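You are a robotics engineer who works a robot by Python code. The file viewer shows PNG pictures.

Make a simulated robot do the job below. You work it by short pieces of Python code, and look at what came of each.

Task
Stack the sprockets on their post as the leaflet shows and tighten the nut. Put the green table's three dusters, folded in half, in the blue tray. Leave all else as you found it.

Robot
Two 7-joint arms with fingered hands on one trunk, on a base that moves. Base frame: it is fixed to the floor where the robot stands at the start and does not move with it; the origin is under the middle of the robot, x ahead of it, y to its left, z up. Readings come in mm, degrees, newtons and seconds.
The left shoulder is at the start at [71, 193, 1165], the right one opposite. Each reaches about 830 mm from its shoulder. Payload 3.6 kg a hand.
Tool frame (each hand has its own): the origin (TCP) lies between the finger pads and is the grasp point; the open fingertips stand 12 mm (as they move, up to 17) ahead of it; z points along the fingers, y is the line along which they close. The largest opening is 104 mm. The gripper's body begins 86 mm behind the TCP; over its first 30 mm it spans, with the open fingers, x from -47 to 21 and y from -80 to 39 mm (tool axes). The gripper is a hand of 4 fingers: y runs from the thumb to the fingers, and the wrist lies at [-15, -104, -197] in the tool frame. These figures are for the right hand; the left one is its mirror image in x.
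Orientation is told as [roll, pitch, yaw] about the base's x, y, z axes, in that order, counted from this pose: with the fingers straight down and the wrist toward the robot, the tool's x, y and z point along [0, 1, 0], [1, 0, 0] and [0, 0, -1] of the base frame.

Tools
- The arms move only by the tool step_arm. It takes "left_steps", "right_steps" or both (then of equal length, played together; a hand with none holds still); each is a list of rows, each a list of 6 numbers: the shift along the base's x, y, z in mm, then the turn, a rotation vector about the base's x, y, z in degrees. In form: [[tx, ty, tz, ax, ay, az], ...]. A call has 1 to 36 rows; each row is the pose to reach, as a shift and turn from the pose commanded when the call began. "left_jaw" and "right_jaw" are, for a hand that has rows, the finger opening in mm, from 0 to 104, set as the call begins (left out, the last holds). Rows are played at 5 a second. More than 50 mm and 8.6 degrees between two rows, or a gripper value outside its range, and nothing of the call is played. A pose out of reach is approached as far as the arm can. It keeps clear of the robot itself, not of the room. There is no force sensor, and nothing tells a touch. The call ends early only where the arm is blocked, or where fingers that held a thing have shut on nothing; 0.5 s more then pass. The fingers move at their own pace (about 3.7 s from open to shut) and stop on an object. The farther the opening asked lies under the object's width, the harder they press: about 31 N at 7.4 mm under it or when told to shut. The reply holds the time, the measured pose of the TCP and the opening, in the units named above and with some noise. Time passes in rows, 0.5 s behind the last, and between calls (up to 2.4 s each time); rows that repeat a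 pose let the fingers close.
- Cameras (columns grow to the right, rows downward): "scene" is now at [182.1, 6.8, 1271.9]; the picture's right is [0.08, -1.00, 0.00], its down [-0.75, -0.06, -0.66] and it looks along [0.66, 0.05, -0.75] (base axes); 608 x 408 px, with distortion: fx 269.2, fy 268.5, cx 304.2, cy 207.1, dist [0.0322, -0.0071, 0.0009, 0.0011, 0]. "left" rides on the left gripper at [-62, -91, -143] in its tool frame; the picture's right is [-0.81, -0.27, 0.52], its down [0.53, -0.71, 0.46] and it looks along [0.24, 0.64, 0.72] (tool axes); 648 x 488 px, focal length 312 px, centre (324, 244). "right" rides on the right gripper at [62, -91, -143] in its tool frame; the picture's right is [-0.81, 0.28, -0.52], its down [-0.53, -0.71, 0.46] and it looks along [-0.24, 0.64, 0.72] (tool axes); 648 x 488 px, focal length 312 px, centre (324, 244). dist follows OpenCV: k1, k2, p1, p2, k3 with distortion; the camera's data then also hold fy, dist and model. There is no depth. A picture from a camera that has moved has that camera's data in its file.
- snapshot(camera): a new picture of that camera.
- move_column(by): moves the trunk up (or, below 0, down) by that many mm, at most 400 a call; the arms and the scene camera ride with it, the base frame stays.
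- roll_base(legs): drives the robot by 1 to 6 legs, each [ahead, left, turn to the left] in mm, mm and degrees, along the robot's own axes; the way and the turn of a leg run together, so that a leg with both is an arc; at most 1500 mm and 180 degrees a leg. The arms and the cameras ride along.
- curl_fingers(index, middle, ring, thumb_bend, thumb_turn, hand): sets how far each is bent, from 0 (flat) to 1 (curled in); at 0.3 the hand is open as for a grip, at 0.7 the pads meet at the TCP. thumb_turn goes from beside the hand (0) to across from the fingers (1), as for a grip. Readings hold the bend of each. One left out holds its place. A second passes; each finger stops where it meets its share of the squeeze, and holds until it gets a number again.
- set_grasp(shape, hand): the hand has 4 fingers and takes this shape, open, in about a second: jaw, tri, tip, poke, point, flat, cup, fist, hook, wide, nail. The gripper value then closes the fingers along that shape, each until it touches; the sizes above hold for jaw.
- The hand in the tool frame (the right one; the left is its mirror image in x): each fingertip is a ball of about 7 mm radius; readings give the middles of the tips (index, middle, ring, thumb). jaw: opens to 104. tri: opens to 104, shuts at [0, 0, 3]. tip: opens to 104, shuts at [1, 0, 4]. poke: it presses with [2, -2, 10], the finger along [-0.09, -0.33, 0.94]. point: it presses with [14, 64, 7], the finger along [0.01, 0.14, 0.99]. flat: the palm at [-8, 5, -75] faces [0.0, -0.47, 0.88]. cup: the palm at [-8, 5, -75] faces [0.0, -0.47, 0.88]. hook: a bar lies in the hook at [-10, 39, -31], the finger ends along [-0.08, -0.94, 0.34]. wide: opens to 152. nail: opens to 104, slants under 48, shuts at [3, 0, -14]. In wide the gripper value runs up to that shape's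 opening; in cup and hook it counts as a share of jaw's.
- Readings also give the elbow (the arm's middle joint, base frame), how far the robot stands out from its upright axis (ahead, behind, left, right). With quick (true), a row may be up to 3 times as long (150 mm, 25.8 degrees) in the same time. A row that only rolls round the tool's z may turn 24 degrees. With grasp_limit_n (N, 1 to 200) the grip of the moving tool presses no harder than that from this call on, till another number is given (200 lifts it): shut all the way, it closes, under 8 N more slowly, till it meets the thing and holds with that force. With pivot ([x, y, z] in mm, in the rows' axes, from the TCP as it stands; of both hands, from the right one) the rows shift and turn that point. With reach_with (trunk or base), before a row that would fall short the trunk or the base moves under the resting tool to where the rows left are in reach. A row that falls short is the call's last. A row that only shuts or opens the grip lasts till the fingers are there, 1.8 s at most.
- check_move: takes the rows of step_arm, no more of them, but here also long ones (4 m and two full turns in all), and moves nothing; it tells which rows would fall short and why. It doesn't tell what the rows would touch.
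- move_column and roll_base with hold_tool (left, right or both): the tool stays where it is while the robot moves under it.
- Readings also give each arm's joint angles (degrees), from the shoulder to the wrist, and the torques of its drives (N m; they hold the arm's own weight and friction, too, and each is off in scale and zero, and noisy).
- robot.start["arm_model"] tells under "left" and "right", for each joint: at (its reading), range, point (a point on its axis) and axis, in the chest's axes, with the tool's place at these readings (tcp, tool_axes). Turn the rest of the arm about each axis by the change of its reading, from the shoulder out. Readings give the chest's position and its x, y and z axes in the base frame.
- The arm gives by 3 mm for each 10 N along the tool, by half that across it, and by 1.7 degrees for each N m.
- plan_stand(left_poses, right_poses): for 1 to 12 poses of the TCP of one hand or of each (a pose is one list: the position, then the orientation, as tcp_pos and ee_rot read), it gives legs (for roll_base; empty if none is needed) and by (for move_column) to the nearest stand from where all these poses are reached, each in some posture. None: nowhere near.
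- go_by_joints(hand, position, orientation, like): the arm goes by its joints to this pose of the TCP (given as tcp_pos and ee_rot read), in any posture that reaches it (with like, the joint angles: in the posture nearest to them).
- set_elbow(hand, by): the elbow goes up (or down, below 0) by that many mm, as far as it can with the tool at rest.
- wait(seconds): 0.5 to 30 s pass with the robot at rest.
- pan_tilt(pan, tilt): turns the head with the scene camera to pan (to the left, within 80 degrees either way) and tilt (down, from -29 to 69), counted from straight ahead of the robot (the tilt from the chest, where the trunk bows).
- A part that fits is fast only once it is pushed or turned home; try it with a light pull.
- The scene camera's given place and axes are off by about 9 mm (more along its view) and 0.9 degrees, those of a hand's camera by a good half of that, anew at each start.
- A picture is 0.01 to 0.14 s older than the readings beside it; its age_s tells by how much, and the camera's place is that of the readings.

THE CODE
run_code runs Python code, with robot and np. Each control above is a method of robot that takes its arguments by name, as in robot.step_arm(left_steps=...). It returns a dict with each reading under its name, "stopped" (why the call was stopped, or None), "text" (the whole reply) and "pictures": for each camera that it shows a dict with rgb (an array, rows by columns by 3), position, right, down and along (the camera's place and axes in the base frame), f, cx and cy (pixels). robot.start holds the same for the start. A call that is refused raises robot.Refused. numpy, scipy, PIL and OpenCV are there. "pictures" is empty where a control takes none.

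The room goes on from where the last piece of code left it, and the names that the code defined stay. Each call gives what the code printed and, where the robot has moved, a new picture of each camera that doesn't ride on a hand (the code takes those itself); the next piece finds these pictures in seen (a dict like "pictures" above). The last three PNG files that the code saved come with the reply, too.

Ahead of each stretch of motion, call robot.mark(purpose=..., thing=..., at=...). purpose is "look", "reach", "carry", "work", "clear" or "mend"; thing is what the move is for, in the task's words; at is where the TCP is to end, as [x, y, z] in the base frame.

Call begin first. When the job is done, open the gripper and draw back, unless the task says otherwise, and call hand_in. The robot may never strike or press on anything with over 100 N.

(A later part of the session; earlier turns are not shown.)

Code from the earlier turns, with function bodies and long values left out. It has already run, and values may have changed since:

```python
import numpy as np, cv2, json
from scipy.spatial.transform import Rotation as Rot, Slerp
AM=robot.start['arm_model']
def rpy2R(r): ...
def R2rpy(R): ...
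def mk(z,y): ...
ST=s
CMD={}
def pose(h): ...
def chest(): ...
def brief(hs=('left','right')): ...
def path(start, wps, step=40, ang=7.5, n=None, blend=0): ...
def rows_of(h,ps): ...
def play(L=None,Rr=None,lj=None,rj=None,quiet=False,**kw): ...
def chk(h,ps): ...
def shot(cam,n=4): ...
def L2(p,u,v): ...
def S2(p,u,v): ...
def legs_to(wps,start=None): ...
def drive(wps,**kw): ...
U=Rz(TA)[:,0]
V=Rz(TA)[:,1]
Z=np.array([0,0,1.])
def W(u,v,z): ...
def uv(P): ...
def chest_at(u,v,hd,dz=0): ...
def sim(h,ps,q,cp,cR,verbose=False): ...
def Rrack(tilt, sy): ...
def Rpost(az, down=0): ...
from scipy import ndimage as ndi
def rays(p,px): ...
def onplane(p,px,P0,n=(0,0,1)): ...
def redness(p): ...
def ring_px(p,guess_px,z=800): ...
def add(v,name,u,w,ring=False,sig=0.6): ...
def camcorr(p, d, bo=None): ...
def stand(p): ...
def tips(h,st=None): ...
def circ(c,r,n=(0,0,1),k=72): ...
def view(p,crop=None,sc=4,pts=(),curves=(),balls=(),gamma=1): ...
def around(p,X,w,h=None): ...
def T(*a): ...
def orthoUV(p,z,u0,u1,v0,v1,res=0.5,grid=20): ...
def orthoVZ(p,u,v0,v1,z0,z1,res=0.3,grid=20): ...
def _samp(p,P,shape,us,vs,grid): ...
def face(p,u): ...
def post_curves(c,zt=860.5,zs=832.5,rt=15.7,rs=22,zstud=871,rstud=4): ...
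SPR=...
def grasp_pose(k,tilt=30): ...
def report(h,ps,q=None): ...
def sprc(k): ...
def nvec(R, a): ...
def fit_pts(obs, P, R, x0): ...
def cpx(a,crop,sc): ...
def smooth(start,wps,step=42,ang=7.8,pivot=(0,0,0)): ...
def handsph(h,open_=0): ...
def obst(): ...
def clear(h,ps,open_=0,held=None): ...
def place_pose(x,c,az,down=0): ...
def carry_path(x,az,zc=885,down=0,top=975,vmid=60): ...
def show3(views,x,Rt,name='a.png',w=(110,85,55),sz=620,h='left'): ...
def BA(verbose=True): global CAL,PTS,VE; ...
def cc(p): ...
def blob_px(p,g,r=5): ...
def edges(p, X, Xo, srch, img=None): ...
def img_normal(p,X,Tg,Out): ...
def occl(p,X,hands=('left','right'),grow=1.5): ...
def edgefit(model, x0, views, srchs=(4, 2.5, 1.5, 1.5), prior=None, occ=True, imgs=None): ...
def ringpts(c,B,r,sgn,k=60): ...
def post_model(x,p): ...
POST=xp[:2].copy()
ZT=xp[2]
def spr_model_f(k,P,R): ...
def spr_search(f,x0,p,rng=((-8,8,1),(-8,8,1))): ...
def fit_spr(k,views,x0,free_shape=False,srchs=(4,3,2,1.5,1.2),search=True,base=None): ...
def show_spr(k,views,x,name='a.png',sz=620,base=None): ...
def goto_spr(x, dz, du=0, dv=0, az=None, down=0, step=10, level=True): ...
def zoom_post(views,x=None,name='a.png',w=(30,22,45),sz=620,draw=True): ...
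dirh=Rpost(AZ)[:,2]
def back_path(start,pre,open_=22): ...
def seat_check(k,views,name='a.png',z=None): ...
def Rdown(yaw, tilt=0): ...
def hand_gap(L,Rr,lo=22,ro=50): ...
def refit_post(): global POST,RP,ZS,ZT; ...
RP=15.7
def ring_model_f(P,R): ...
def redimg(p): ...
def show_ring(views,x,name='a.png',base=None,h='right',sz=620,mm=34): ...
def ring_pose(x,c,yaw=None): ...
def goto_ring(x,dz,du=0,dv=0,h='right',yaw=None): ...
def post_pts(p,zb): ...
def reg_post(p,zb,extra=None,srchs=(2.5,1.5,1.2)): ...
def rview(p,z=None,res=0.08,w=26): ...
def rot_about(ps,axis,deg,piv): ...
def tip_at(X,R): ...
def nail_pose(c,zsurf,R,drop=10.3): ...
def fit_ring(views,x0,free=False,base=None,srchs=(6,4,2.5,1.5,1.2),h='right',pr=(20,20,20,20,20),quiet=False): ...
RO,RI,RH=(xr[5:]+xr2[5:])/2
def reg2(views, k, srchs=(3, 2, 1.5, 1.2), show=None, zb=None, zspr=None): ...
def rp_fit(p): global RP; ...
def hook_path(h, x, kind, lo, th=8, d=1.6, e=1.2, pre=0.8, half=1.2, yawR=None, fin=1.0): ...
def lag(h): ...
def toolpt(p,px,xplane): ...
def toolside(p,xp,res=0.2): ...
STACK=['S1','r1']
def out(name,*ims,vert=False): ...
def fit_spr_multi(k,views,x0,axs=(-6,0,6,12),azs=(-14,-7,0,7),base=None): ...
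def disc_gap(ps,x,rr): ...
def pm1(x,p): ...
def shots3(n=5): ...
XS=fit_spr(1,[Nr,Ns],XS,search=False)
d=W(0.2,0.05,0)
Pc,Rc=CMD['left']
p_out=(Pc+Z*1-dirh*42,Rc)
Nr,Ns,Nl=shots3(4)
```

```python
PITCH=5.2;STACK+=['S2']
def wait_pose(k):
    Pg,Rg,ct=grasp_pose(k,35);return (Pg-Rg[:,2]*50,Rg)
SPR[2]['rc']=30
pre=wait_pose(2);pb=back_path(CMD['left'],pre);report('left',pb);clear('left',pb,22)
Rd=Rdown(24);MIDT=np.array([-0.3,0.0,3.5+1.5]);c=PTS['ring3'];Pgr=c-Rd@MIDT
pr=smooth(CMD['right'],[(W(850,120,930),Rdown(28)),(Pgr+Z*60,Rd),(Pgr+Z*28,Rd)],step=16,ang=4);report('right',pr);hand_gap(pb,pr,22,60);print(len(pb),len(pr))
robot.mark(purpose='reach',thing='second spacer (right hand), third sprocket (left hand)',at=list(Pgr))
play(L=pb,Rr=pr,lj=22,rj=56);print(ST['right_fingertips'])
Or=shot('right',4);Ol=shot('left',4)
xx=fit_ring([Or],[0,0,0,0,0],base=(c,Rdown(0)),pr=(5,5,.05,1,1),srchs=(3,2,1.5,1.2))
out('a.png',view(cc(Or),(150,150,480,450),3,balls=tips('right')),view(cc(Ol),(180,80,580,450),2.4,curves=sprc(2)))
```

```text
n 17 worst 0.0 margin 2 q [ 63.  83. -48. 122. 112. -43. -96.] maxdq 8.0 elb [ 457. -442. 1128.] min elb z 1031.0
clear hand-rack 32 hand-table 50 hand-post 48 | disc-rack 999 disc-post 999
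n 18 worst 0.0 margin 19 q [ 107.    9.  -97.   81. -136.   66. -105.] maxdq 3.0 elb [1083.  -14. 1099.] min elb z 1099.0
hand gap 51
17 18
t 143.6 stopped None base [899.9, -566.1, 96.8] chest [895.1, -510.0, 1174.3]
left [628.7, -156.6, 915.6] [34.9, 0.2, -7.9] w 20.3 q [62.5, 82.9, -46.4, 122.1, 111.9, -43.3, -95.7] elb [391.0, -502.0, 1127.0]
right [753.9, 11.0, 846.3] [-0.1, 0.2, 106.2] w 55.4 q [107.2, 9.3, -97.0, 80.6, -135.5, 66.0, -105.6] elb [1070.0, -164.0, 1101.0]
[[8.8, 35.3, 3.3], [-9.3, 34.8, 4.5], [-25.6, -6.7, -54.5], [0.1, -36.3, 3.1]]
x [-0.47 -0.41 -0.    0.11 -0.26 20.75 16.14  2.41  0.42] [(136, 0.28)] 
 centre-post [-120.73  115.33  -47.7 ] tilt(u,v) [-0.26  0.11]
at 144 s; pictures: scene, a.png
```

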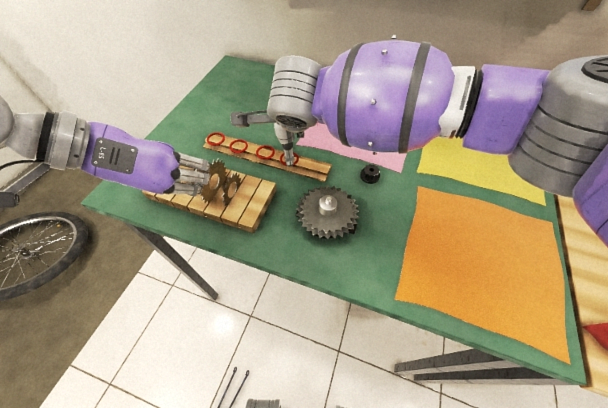

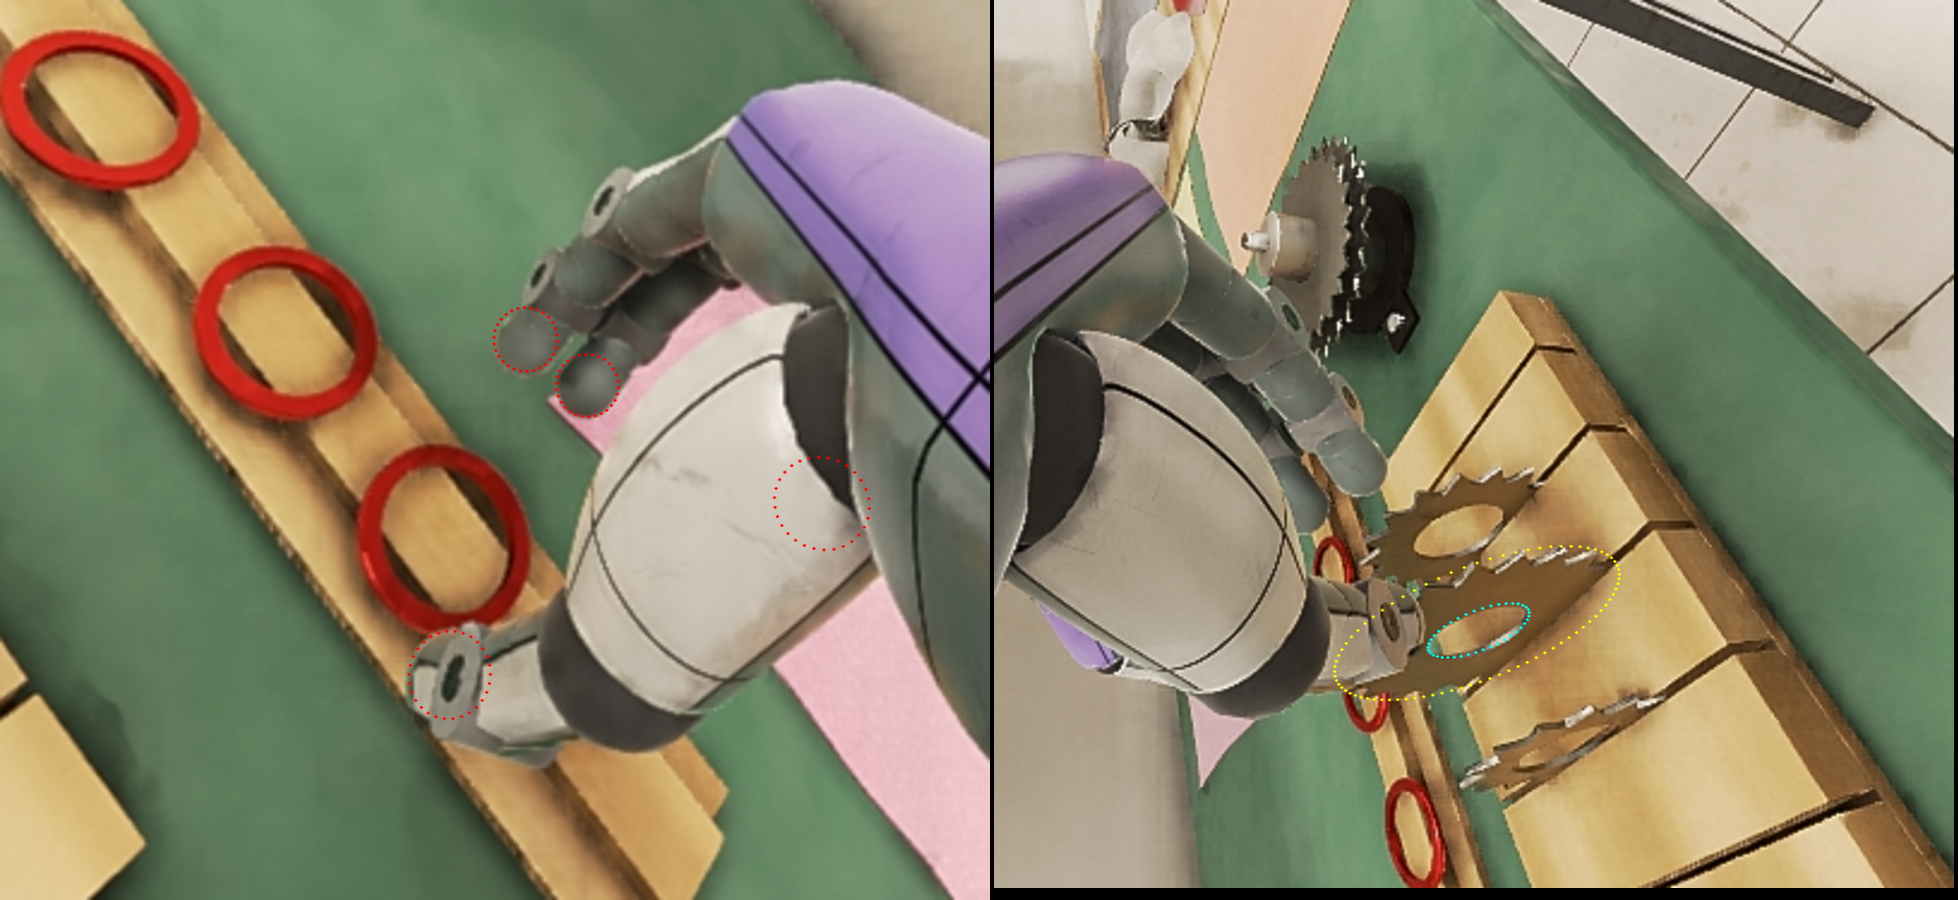

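```python
import inspect
print(brief())
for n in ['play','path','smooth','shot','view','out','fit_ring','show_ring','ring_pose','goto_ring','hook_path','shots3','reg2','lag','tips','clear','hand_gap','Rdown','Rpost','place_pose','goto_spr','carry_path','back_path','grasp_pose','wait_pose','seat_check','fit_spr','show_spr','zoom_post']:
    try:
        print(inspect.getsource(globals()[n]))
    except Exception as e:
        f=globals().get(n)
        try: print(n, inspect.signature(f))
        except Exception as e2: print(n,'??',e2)
```

```text
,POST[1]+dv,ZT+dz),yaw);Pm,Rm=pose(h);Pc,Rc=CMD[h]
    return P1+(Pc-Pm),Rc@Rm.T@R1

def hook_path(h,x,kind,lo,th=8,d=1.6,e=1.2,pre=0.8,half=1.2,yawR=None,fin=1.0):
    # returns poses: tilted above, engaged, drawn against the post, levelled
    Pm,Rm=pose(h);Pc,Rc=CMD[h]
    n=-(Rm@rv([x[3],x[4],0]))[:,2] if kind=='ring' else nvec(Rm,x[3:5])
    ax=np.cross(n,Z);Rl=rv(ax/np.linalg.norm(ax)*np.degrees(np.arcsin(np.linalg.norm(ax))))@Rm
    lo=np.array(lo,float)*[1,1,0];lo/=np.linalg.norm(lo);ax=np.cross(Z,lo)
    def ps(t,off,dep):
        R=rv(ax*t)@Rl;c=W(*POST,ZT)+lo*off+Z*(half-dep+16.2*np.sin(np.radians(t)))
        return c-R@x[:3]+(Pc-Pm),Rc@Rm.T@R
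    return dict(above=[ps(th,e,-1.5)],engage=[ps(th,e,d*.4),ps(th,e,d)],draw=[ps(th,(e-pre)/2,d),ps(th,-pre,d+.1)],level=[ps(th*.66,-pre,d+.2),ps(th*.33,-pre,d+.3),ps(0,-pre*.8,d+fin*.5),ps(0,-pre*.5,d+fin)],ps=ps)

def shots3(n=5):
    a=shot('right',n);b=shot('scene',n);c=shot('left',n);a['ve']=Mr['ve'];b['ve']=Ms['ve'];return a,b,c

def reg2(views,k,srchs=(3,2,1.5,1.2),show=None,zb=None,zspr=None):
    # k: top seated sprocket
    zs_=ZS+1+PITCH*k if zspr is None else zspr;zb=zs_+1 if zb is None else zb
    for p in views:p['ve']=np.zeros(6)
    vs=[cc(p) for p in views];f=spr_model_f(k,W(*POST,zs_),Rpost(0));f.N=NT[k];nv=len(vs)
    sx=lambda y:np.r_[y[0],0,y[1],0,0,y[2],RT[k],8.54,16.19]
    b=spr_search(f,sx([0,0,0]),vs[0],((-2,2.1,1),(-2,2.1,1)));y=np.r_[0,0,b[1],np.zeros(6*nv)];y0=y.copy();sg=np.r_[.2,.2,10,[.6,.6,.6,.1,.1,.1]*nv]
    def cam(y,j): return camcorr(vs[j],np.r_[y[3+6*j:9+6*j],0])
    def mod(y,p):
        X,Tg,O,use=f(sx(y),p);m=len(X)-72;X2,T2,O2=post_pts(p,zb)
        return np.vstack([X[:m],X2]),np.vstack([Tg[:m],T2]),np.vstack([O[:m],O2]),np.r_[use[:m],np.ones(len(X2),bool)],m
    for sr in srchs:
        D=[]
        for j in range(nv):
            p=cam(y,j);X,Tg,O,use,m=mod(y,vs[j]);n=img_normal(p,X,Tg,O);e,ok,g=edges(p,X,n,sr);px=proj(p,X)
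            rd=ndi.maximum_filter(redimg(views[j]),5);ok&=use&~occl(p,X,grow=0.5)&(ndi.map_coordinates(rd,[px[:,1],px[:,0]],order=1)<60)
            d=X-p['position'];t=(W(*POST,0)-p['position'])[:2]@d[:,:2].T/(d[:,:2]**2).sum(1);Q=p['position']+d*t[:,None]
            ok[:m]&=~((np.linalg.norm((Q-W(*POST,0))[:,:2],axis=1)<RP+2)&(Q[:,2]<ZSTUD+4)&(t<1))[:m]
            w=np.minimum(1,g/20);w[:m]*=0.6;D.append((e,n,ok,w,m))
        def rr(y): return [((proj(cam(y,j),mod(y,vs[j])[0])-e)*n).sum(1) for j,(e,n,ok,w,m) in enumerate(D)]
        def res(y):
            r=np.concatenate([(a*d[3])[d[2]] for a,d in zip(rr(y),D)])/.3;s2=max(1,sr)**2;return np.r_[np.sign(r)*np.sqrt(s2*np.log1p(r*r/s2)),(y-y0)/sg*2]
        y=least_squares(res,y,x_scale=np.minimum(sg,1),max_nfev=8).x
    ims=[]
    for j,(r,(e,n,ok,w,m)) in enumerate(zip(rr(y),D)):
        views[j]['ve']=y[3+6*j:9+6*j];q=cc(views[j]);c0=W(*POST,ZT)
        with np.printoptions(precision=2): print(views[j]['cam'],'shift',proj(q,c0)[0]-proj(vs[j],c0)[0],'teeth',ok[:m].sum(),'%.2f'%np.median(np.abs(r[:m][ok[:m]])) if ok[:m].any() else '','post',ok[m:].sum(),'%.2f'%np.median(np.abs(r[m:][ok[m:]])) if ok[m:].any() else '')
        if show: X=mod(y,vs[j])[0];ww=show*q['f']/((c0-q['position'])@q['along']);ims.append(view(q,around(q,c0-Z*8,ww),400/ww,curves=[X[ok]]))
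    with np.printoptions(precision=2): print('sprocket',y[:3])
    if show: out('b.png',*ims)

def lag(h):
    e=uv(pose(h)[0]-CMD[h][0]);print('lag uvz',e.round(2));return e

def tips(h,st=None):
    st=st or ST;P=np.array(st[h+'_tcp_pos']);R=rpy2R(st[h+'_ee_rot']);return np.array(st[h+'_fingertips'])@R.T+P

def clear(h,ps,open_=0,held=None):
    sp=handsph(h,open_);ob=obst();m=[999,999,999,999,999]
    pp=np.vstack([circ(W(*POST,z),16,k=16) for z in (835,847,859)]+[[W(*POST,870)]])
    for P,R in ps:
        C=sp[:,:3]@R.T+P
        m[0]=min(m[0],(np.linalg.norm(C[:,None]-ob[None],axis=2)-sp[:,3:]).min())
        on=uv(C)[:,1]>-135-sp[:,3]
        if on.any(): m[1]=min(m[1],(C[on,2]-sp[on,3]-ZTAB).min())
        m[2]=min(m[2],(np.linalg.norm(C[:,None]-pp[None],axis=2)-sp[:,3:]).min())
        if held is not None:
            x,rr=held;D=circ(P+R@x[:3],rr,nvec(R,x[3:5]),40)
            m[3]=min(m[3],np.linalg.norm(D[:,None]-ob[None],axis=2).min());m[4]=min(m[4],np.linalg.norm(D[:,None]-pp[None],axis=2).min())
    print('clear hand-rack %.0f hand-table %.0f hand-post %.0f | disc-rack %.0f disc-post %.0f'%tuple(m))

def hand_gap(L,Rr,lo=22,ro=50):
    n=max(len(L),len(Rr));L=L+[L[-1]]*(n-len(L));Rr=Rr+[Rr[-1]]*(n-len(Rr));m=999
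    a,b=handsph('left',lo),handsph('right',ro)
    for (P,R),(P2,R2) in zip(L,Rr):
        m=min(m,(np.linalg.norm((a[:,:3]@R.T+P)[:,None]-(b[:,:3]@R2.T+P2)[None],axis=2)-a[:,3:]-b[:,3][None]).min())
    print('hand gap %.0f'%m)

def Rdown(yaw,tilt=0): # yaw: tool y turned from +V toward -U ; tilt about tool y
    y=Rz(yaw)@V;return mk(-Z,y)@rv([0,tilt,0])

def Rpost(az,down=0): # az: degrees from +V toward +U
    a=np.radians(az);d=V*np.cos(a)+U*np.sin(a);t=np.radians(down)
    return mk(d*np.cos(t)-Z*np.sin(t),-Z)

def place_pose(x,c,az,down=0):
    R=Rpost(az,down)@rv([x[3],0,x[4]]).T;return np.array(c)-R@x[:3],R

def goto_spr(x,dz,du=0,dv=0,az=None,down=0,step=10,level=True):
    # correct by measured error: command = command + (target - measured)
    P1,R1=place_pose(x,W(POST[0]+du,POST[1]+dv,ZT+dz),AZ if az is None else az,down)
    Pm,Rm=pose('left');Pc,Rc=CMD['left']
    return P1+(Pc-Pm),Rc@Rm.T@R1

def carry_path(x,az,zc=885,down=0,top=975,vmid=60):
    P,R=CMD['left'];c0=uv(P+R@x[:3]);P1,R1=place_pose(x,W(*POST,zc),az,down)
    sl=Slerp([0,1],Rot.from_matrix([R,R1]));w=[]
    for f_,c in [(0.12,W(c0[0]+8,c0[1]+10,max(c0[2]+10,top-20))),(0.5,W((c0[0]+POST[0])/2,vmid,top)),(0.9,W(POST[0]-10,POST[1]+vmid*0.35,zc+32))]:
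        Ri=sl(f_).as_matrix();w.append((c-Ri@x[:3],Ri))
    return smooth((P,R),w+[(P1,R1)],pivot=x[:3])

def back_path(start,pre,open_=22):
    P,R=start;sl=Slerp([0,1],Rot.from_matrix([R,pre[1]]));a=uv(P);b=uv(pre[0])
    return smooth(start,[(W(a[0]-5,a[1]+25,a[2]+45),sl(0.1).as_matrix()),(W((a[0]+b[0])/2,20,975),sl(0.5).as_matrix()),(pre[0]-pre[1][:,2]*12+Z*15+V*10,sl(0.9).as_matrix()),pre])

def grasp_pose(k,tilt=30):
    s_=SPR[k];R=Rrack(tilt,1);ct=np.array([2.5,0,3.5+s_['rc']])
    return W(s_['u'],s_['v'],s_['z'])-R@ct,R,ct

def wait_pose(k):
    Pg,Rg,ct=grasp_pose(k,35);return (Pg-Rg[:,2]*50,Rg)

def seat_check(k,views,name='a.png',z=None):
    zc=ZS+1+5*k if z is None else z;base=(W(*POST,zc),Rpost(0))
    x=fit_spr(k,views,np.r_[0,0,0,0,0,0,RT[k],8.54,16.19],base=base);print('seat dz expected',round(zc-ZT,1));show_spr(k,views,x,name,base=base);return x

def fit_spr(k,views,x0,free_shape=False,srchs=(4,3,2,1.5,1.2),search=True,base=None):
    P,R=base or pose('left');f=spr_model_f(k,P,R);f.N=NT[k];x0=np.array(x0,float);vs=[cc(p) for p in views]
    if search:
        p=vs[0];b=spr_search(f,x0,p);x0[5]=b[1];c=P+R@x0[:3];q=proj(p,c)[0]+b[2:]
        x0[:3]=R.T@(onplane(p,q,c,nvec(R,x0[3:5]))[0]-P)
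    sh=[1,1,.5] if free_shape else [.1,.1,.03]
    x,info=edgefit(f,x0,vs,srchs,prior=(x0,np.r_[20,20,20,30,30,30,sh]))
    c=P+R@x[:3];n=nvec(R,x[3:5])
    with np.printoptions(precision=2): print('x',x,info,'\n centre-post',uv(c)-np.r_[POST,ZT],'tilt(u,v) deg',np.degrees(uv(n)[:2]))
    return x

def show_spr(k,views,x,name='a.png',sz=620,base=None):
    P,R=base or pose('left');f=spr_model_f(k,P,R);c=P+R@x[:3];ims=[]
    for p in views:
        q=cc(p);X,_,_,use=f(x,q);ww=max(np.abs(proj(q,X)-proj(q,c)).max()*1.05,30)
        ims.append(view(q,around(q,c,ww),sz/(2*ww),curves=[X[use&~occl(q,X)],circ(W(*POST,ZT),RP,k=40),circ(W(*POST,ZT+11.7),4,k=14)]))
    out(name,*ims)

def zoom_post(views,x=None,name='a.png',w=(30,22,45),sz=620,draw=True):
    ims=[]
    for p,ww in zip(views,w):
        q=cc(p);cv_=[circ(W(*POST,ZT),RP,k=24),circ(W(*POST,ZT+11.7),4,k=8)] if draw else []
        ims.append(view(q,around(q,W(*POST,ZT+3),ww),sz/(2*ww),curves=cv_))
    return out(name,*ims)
at 144 s; pictures: none, as the robot has not moved
```

```python
print(brief())
```

```text
t 143.6 stopped None base [899.9, -566.1, 96.8] chest [895.1, -510.0, 1174.3]
left [628.7, -156.6, 915.6] [34.9, 0.2, -7.9] w 20.3 q [62.5, 82.9, -46.4, 122.1, 111.9, -43.3, -95.7] elb [391.0, -502.0, 1127.0]
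right [753.9, 11.0, 846.3] [-0.1, 0.2, 106.2] w 55.4 q [107.2, 9.3, -97.0, 80.6, -135.5, 66.0, -105.6] elb [1070.0, -164.0, 1101.0]
None
at 144 s; pictures: none, as the robot has not moved
```

```python
a=shot('right',3);b=shot('scene',3);c=shot('left',3)
out('a.png',view(cc(a),None,1.4),view(cc(c),None,1.4))
out('b.png',view(cc(b),None,2))
print(uv(Pgr),uv(CMD['right'][0]))
```

```text
[745.2 116.2 818.5] [745.2 116.2 846.5]
at 144 s; pictures: a.png, b.png
```

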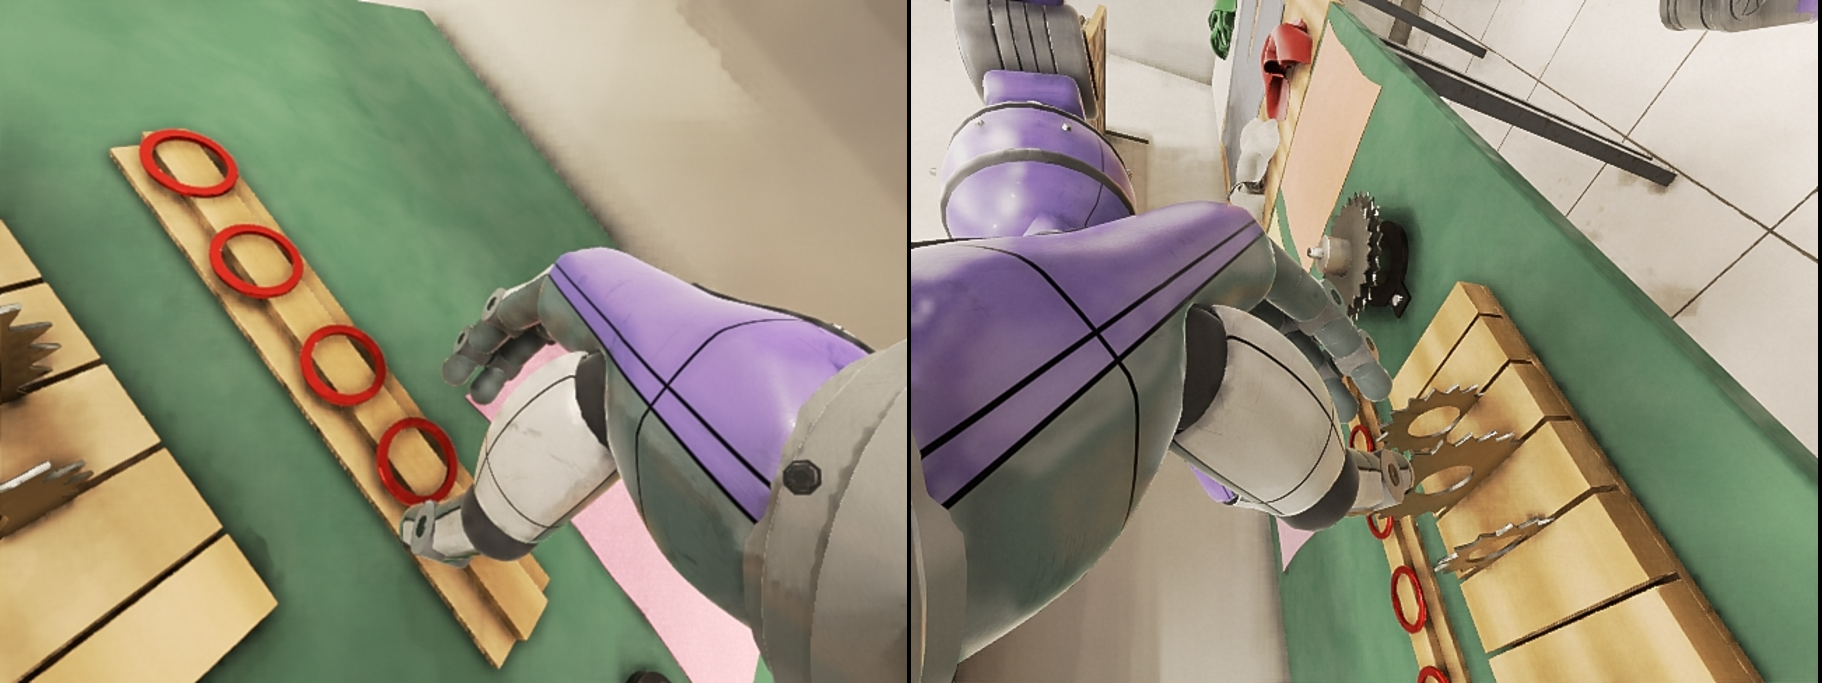

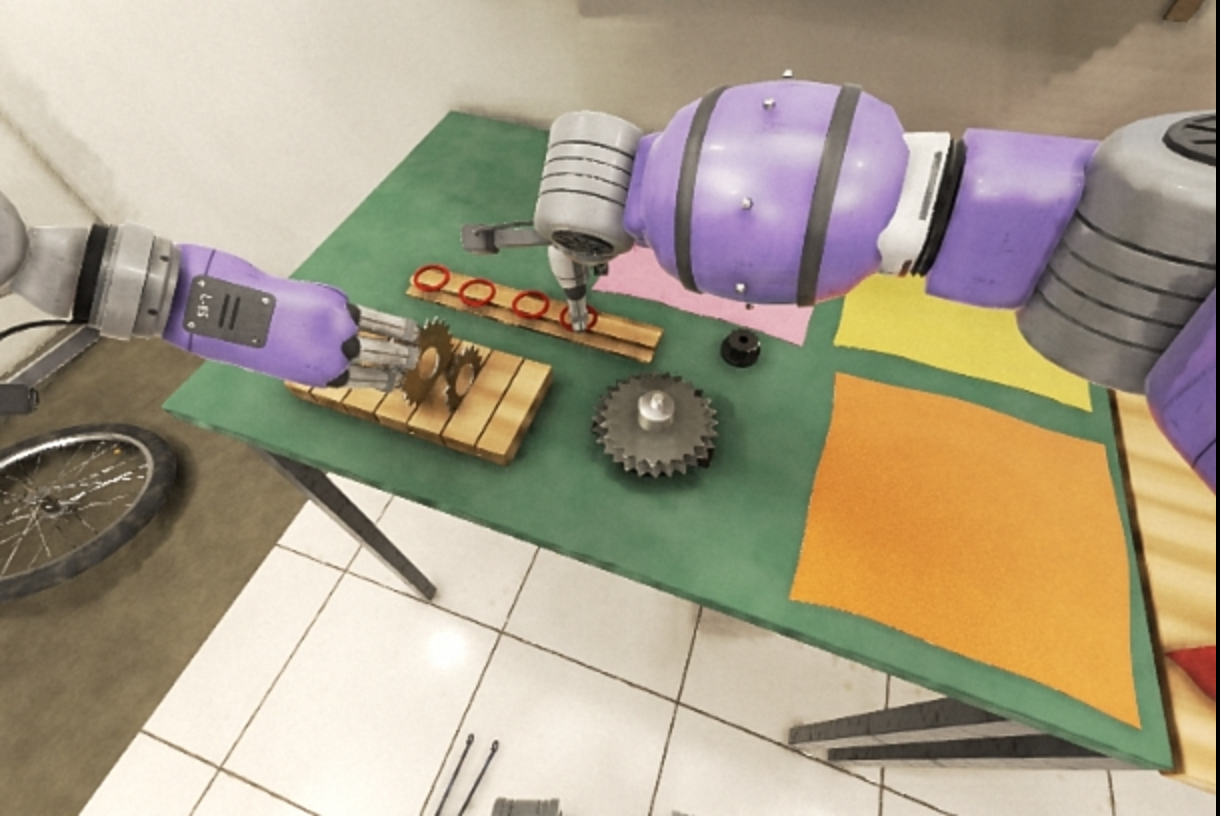

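```python
Pg2=Pgr+U*0.3-V*0.3
robot.mark(purpose='reach',thing='spacer',at=Pg2.round(1).tolist())
ps=path(CMD['right'],[(Pg2+Z*8,Rd,20),(Pg2,Rd,8)])
play(Rr=ps,quiet=True)
play(Rr=[(Pg2,Rd)]*3,rj=30,grasp_limit_n=12)
print(np.array(ST['right_fingertips']));lag('right')
a=shot('right',4);c=shot('left',4);b=shot('scene',4)
x=fit_ring([a,b],np.r_[MIDT,0,0]);show_ring([a,b,c],x)
```

```text
t 146.1 stopped None base [899.9, -566.1, 96.8] chest [895.0, -510.1, 1174.3]
right [754.2, 10.7, 818.5] [-0.1, 0.2, 106.2] w 35.5 q [104.6, 8.5, -98.5, 78.2, -138.0, 63.5, -104.7] elb [1066.0, -167.0, 1086.0]
[[  8.9  24.    3.4]
 [ -7.4  25.2   4.5]
 [-24.3  -5.9 -62.7]
 [  0.3 -24.7   3.8]]
lag uvz [-0.2 -0.3 -0. ]
x [-0.38 -1.18  1.78  4.51 -0.51 20.75 16.14  2.41  0.46  0.41] [(89, 0.39), (95, 0.3)] 
 centre-post [-120.5   114.07  -44.5 ] tilt(u,v) [-2.48  4.04]
at 146 s; pictures: scene, a.png
```

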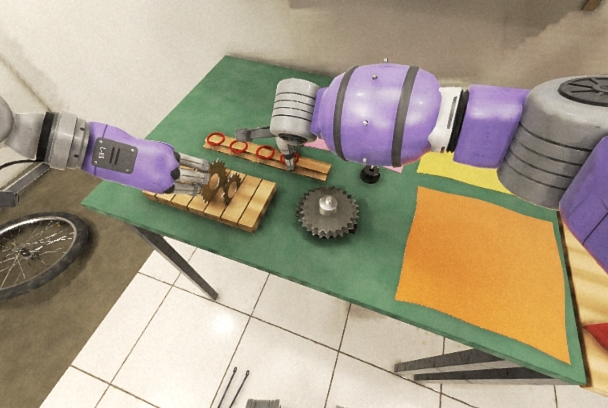

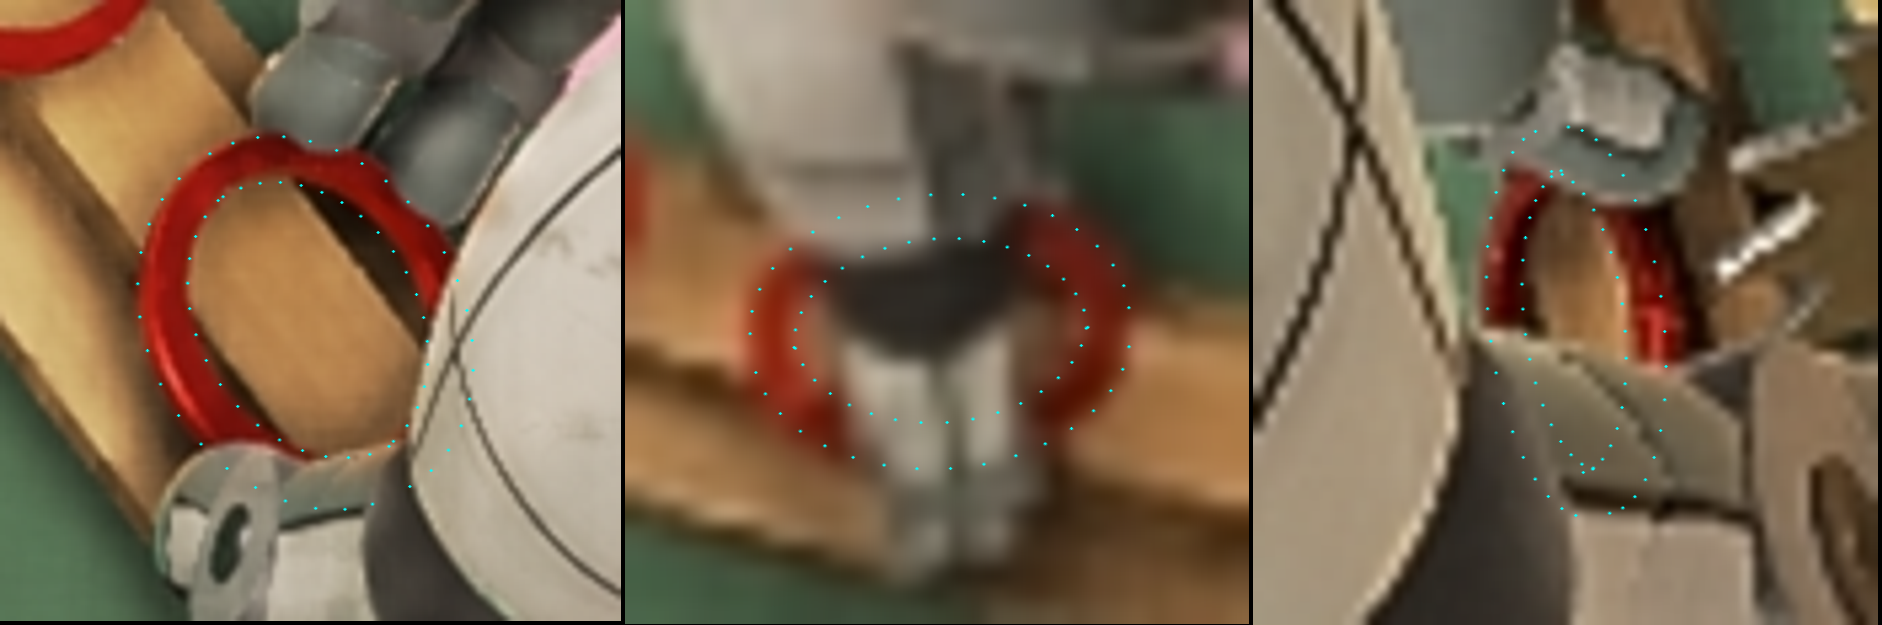

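```python
x0=np.r_[0,-0.3,4.5,0,0,RO,RI,RH]
P1,R1=ring_pose(x0,W(*POST,ZT+5),30)
robot.mark(purpose='carry',thing='spacer',at=P1.round(1).tolist())
P0,R0=CMD['right']
ps=path(CMD['right'],[(P0+Z*8,R0,8)])
ps+=smooth(ps[-1],[(P0+Z*45+U*3,R0),((P0+P1)/2*[1,1,0]+Z*895,Rdown(27)),(P1+Z*22,R1)],step=36)
ps+=path(ps[-1],[(P1+Z*8,R1,14),(P1,R1,8)])
clear('right',ps[2:],36);hand_gap([CMD['left']],ps)
play(Rr=ps)
print(np.array(ST['right_fingertips']));lag('right')
a=shot('right',5);c=shot('left',5);b=shot('scene',5)
x=fit_ring([a,c],x0);show_ring([a,b,c],x)
```

```text
clear hand-rack 70 hand-table 59 hand-post 5 | disc-rack 999 disc-post 999
hand gap 46
!! off target right 0.9 105.9
STOPPED None
time: 148.3
left_tcp_pos: [628.8, -156.6, 915.9]
left_ee_rot: [35.0, 0.3, -8.0]
left_gripper_width: 20.3
left_shape: jaw
left_bend: [0.61, 0.61, 0.62, 0.62, 1.0]
left_fingertips: [[-5.8, 17.9, 3.9], [10.8, 18.0, 3.7], [26.7, 18.6, -0.2], [0.2, -19.0, 3.4]]
left_joint angles: [62.6, 82.9, -46.3, 122.1, 111.8, -43.3, -95.7]
left_joint torques: [6.8, 9.11, 7.01, 1.21, 0.33, 0.5, 0.02]
left_elbow: [391.0, -502.0, 1127.0]
right_tcp_pos: [858.9, -120.3, 870.3]
right_ee_rot: [-0.1, 0.0, 111.9]
right_gripper_width: 35.5
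right_shape: tri
right_bend: [0.57, 0.57, 1.0, 0.56, 1.0]
right_fingertips: [[8.9,
t 148.3 stopped None base [899.9, -566.1, 96.8] chest [895.1, -510.2, 1174.3]
right [858.9, -120.3, 870.3] [-0.1, 0.0, 111.9] w 35.5 q [108.5, 32.8, -100.0, 125.9, -143.1, 78.1, -93.8] elb [1196.0, -182.0, 1112.0]
Traceback (most recent call last):
  File "code92", line 9, in <module>
    play(Rr=ps)
    ~~~~^^^^^^^
  File "code12", line 50, in play
    brief(tuple(seq));raise RuntimeError('move ended short')
                      ^^^^^^^^^^^^^^^^^^^^^^^^^^^^^^^^^^^^^^
RuntimeError: move ended short
at 148 s; pictures: scene
```

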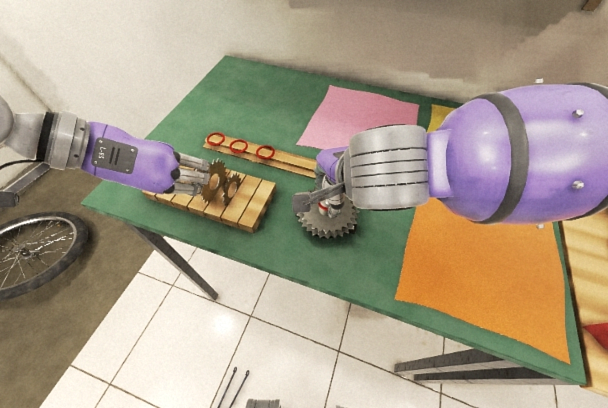

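```python
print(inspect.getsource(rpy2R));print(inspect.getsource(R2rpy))
R0=np.array([[0,1,0],[1,0,0],[0,0,-1.]]).T
print(np.degrees(Rot.from_matrix(pose('right')[1]@CMD['right'][1].T).magnitude()))
# list of globals used by helper functions, so that I do not overwrite them
import types
used=set()
def names(co):
    s=set(co.co_names)
    for k in co.co_consts:
        if isinstance(k,types.CodeType): s|=names(k)
    return s
for k,f in list(globals().items()):
    if isinstance(f,types.FunctionType) and f.__globals__ is globals(): used|=names(f.__code__)
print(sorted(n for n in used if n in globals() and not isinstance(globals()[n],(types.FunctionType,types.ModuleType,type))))
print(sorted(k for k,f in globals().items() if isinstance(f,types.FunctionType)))
print(np.array(ST['right_fingertips']));lag('right')
a=shot('right',5);c=shot('left',5);b=shot('scene',5)
x=fit_ring([a,c],x0);show_ring([a,b,c],x)
```

```text
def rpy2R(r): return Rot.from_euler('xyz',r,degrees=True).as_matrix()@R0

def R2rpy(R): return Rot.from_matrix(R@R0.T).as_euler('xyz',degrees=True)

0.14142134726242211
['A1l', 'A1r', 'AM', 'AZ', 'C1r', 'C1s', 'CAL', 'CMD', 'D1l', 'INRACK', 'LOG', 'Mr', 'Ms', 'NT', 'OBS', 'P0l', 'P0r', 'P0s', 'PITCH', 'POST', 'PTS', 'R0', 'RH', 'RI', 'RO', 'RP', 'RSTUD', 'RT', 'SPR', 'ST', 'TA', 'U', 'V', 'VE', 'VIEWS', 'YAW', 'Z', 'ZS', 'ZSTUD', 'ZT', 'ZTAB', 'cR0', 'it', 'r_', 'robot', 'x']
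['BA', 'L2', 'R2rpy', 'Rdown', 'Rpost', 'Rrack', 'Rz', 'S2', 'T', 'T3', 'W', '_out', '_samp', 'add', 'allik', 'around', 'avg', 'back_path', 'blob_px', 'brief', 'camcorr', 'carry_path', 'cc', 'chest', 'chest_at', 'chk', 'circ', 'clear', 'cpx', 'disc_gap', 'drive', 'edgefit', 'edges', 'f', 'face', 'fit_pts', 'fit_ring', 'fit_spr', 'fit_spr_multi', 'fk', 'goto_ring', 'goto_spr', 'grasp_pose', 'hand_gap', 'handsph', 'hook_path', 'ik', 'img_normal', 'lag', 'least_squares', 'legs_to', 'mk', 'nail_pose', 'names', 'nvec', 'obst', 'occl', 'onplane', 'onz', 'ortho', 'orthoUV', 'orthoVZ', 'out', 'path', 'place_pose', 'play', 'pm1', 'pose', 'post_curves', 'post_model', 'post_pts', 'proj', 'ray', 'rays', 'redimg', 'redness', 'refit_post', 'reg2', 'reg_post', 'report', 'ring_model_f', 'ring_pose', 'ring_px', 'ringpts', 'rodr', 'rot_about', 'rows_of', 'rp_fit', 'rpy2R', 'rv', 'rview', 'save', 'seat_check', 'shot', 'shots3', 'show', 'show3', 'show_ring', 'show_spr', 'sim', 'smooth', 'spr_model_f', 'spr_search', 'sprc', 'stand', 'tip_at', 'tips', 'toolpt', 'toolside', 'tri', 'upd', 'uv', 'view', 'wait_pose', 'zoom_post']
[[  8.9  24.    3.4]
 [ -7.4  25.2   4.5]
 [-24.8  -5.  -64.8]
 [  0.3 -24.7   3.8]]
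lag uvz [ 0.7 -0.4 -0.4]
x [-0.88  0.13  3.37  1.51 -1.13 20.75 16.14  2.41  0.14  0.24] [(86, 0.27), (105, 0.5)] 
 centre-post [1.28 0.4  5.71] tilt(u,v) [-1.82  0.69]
at 148 s; pictures: a.png
```

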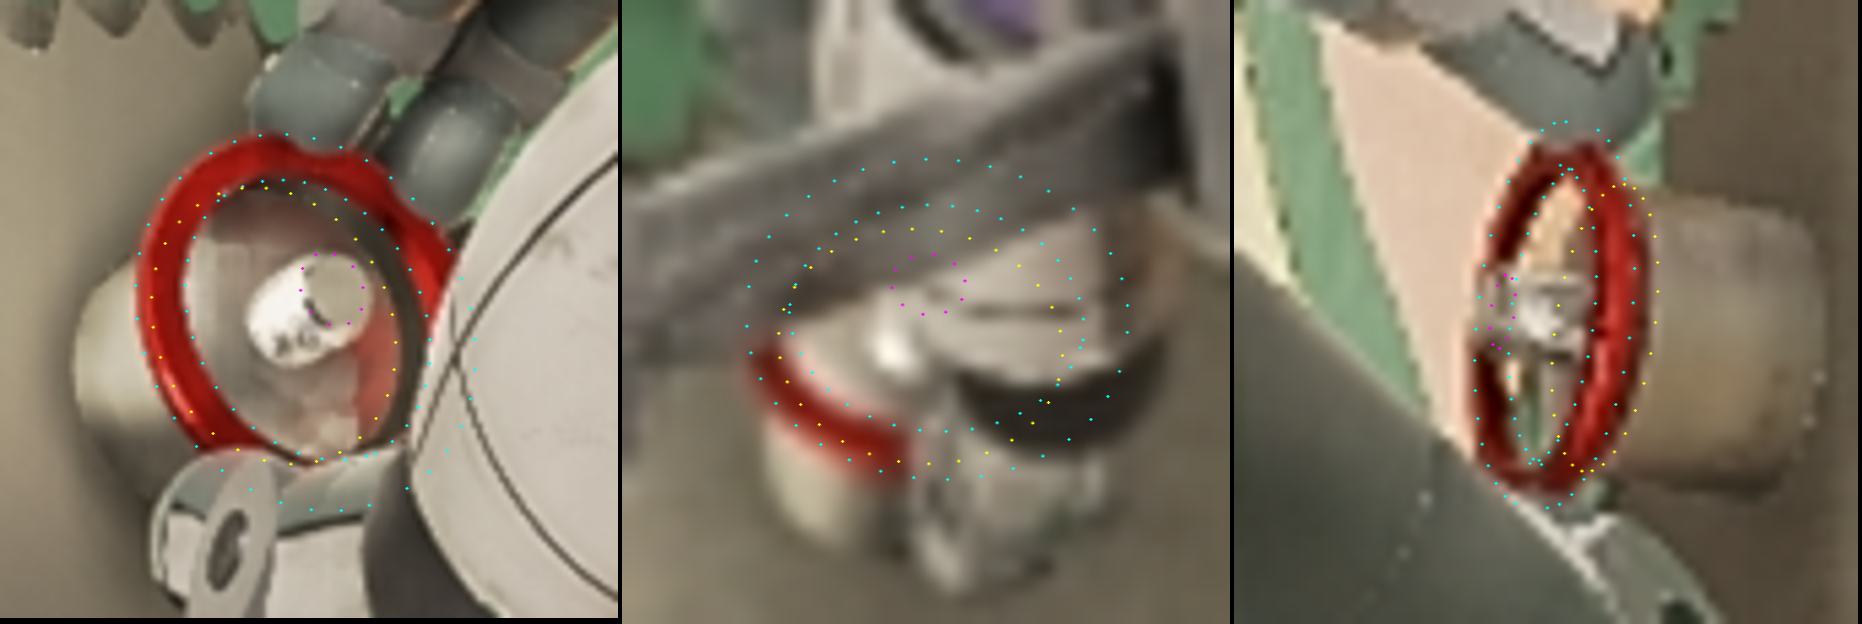

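```python
reg2([a,c],1,show=60)
out('a.png',view(cc(a),(220,200,420,420),4))
```

```text
right shift [ 0.24 -0.11] teeth 38 0.19 post 24 0.45
left shift [-0.41  0.18] teeth 34 0.20 post 32 0.29
sprocket [ 0.03  0.   -0.36]
at 148 s; pictures: b.png, a.png
```

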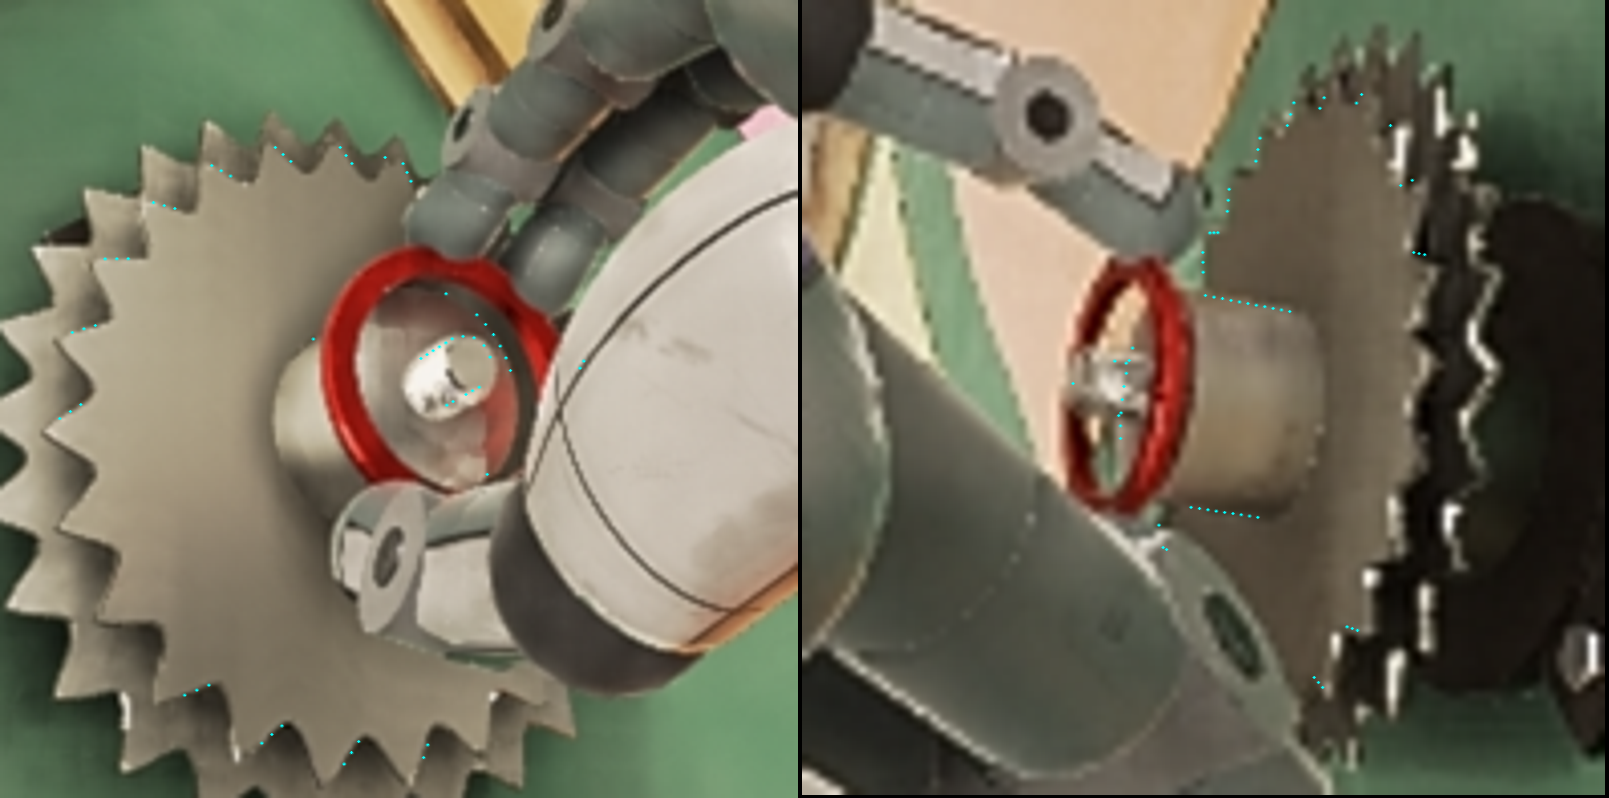

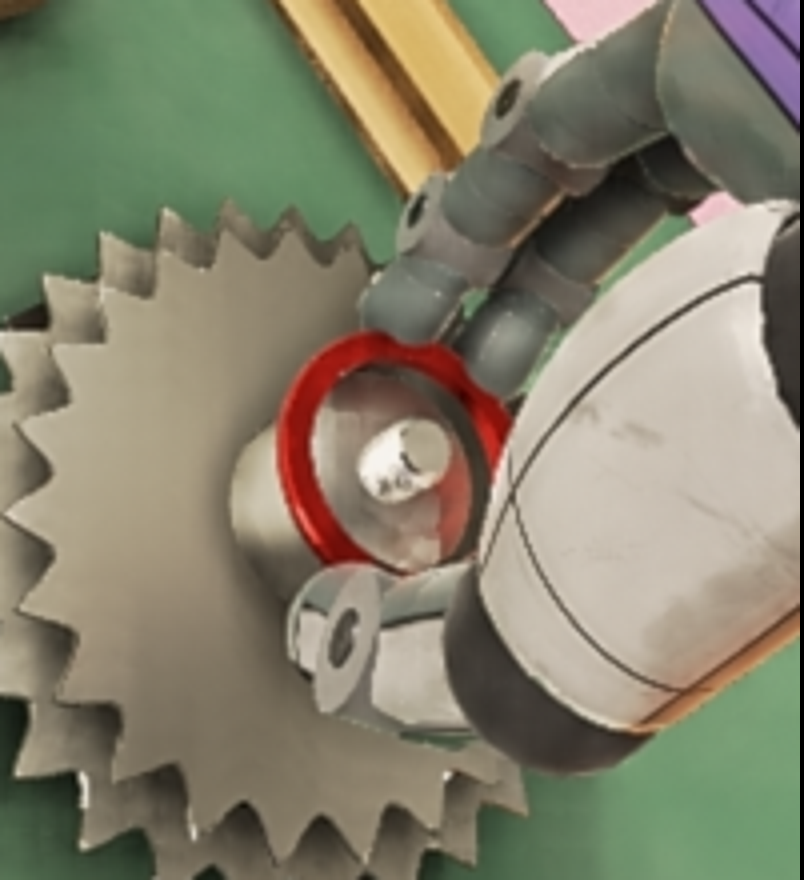

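```python
src=inspect.getsource(fit_ring)
src=src.replace("            s_=np.arange","            if pp.get('mask') is not None: use&=ndi.map_coordinates(pp['mask'].astype(float),[q[:,1],q[:,0]],order=0)<.5\n            s_=np.arange",1)
src=src.replace("    info=[","    for pp,(p,e,n,ok) in zip(views,D): pp['rok']=ok;pp['re']=e\n    info=[",1)
open('fr2.py','w').write(src);exec(compile(src,'fr2.py','exec'))
def polymask(polys,crop=(0,0),sc=1,grow=2,shape=(488,648)):
    m=np.zeros(shape,np.uint8)
    for pl in polys: cv2.fillPoly(m,[np.round(np.array(pl)/sc+crop).astype(np.int32)],1)
    return ndi.binary_dilation(m,iterations=grow) if grow else m>0
MASKR=polymask([[(300,570),(400,572),(480,560),(490,490),(520,410),(600,310),(700,230),(790,200),(800,770),(560,775),(330,715),(290,650)],[(358,320),(370,270),(400,200),(520,50),(660,0),(800,0),(800,200),(520,410),(495,400),(452,345),(410,348)]],(220,200),4,3)
a['mask']=MASKR
def show_ring2(views,x,name='a.png',base=None,h='right',sz=800,mm=30):
    P,R=base or pose(h);f=ring_model_f(P,R);c=P+R@x[:3];ims=[]
    for p in views:
        q=cc(p);ww=mm*q['f']/((c-q['position'])@q['along']);X=f(x,q)[0];ok=p.get('rok',np.ones(len(X),bool))
        ims.append(view(q,around(q,c,ww),sz/(2*ww),curves=[X[ok],circ(W(*POST,ZT),RP,k=40),circ(W(*POST,ZT+11.7),4,k=10),X[~ok]]))
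    out(name,*ims)
xr=fit_ring([a,c],x,srchs=(3,2,1.5,1.2));show_ring2([a,c],xr)
fit_ring([a],xr,srchs=(2,1.5,1.2));fit_ring([a,c],xr,free=True,srchs=(2,1.5,1.2))
```

```text
x [-0.88  0.22  3.73  1.37 -1.18 20.75 16.14  2.41  0.15  0.12] [(69, 0.24), (103, 0.37)] 
 centre-post [1.23 0.47 5.35] tilt(u,v) [-1.79  0.55]
x [-1.73  2.04  7.06  0.12  0.22 20.75 16.14  2.41  0.14] [(66, 0.22)] 
 centre-post [1.07 2.48 2.03] tilt(u,v) [0.05 0.17]
x [-0.73  0.18  3.64  1.17 -1.37 20.59 16.06  2.24  0.21  0.16] [(69, 0.2), (105, 0.39)] 
 centre-post [1.12 0.37 5.44] tilt(u,v) [-1.86  0.28]
at 148 s; pictures: a.png
```

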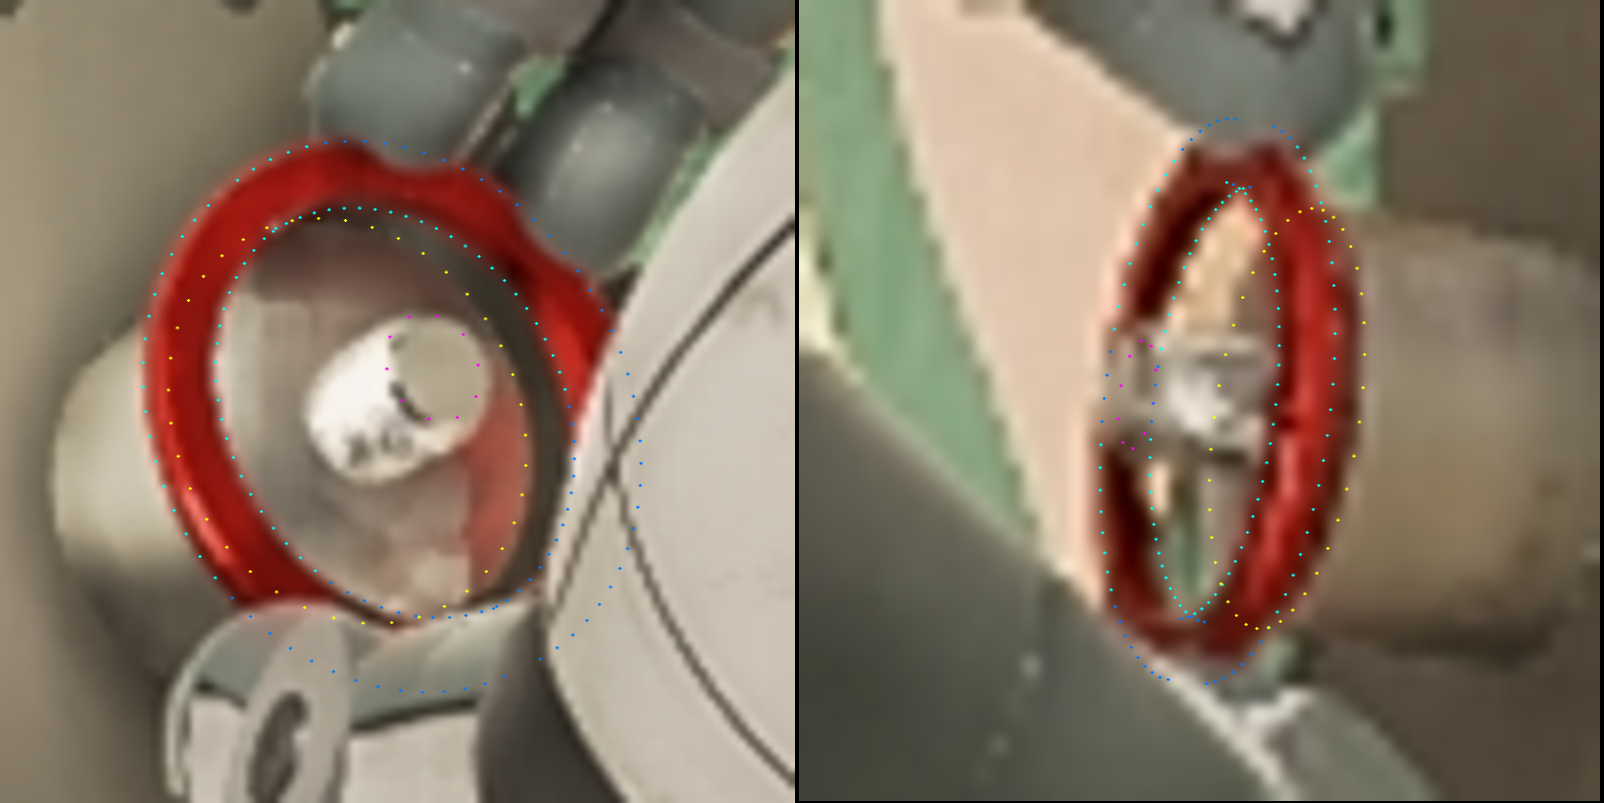

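```python
print([ (j['range']) for j in AM['right']['joints']] if isinstance(AM['right'],dict) and 'joints' in AM['right'] else AM['right'].keys())
xs=xr.copy();xs[3]*=.6;xs[4]*=.6
yd=pose('right')[1][:,1]
for lo in (yd,-yd):
    H=hook_path('right',xs,'ring',lo);ps=H['above']+H['engage']+H['draw']+H['level']
    report('right',ps,ST['right_joint angles'])
```

```text
dict_keys(['at', 'range', 'point', 'axis', 'slides', 'tcp', 'tool_axes'])
n 9 worst 0.0 margin 18 q [ 108.   33. -101.  126. -145.   77.  -93.] maxdq 4.0 elb [1212.  -15. 1108.] min elb z 1108.0
n 9 worst 0.1 margin 6 q [ 108.   33. -101.  126. -145.   77.  -93.] maxdq 4.0 elb [1211.  -15. 1108.] min elb z 1097.0
at 148 s; pictures: none, as the robot has not moved
```

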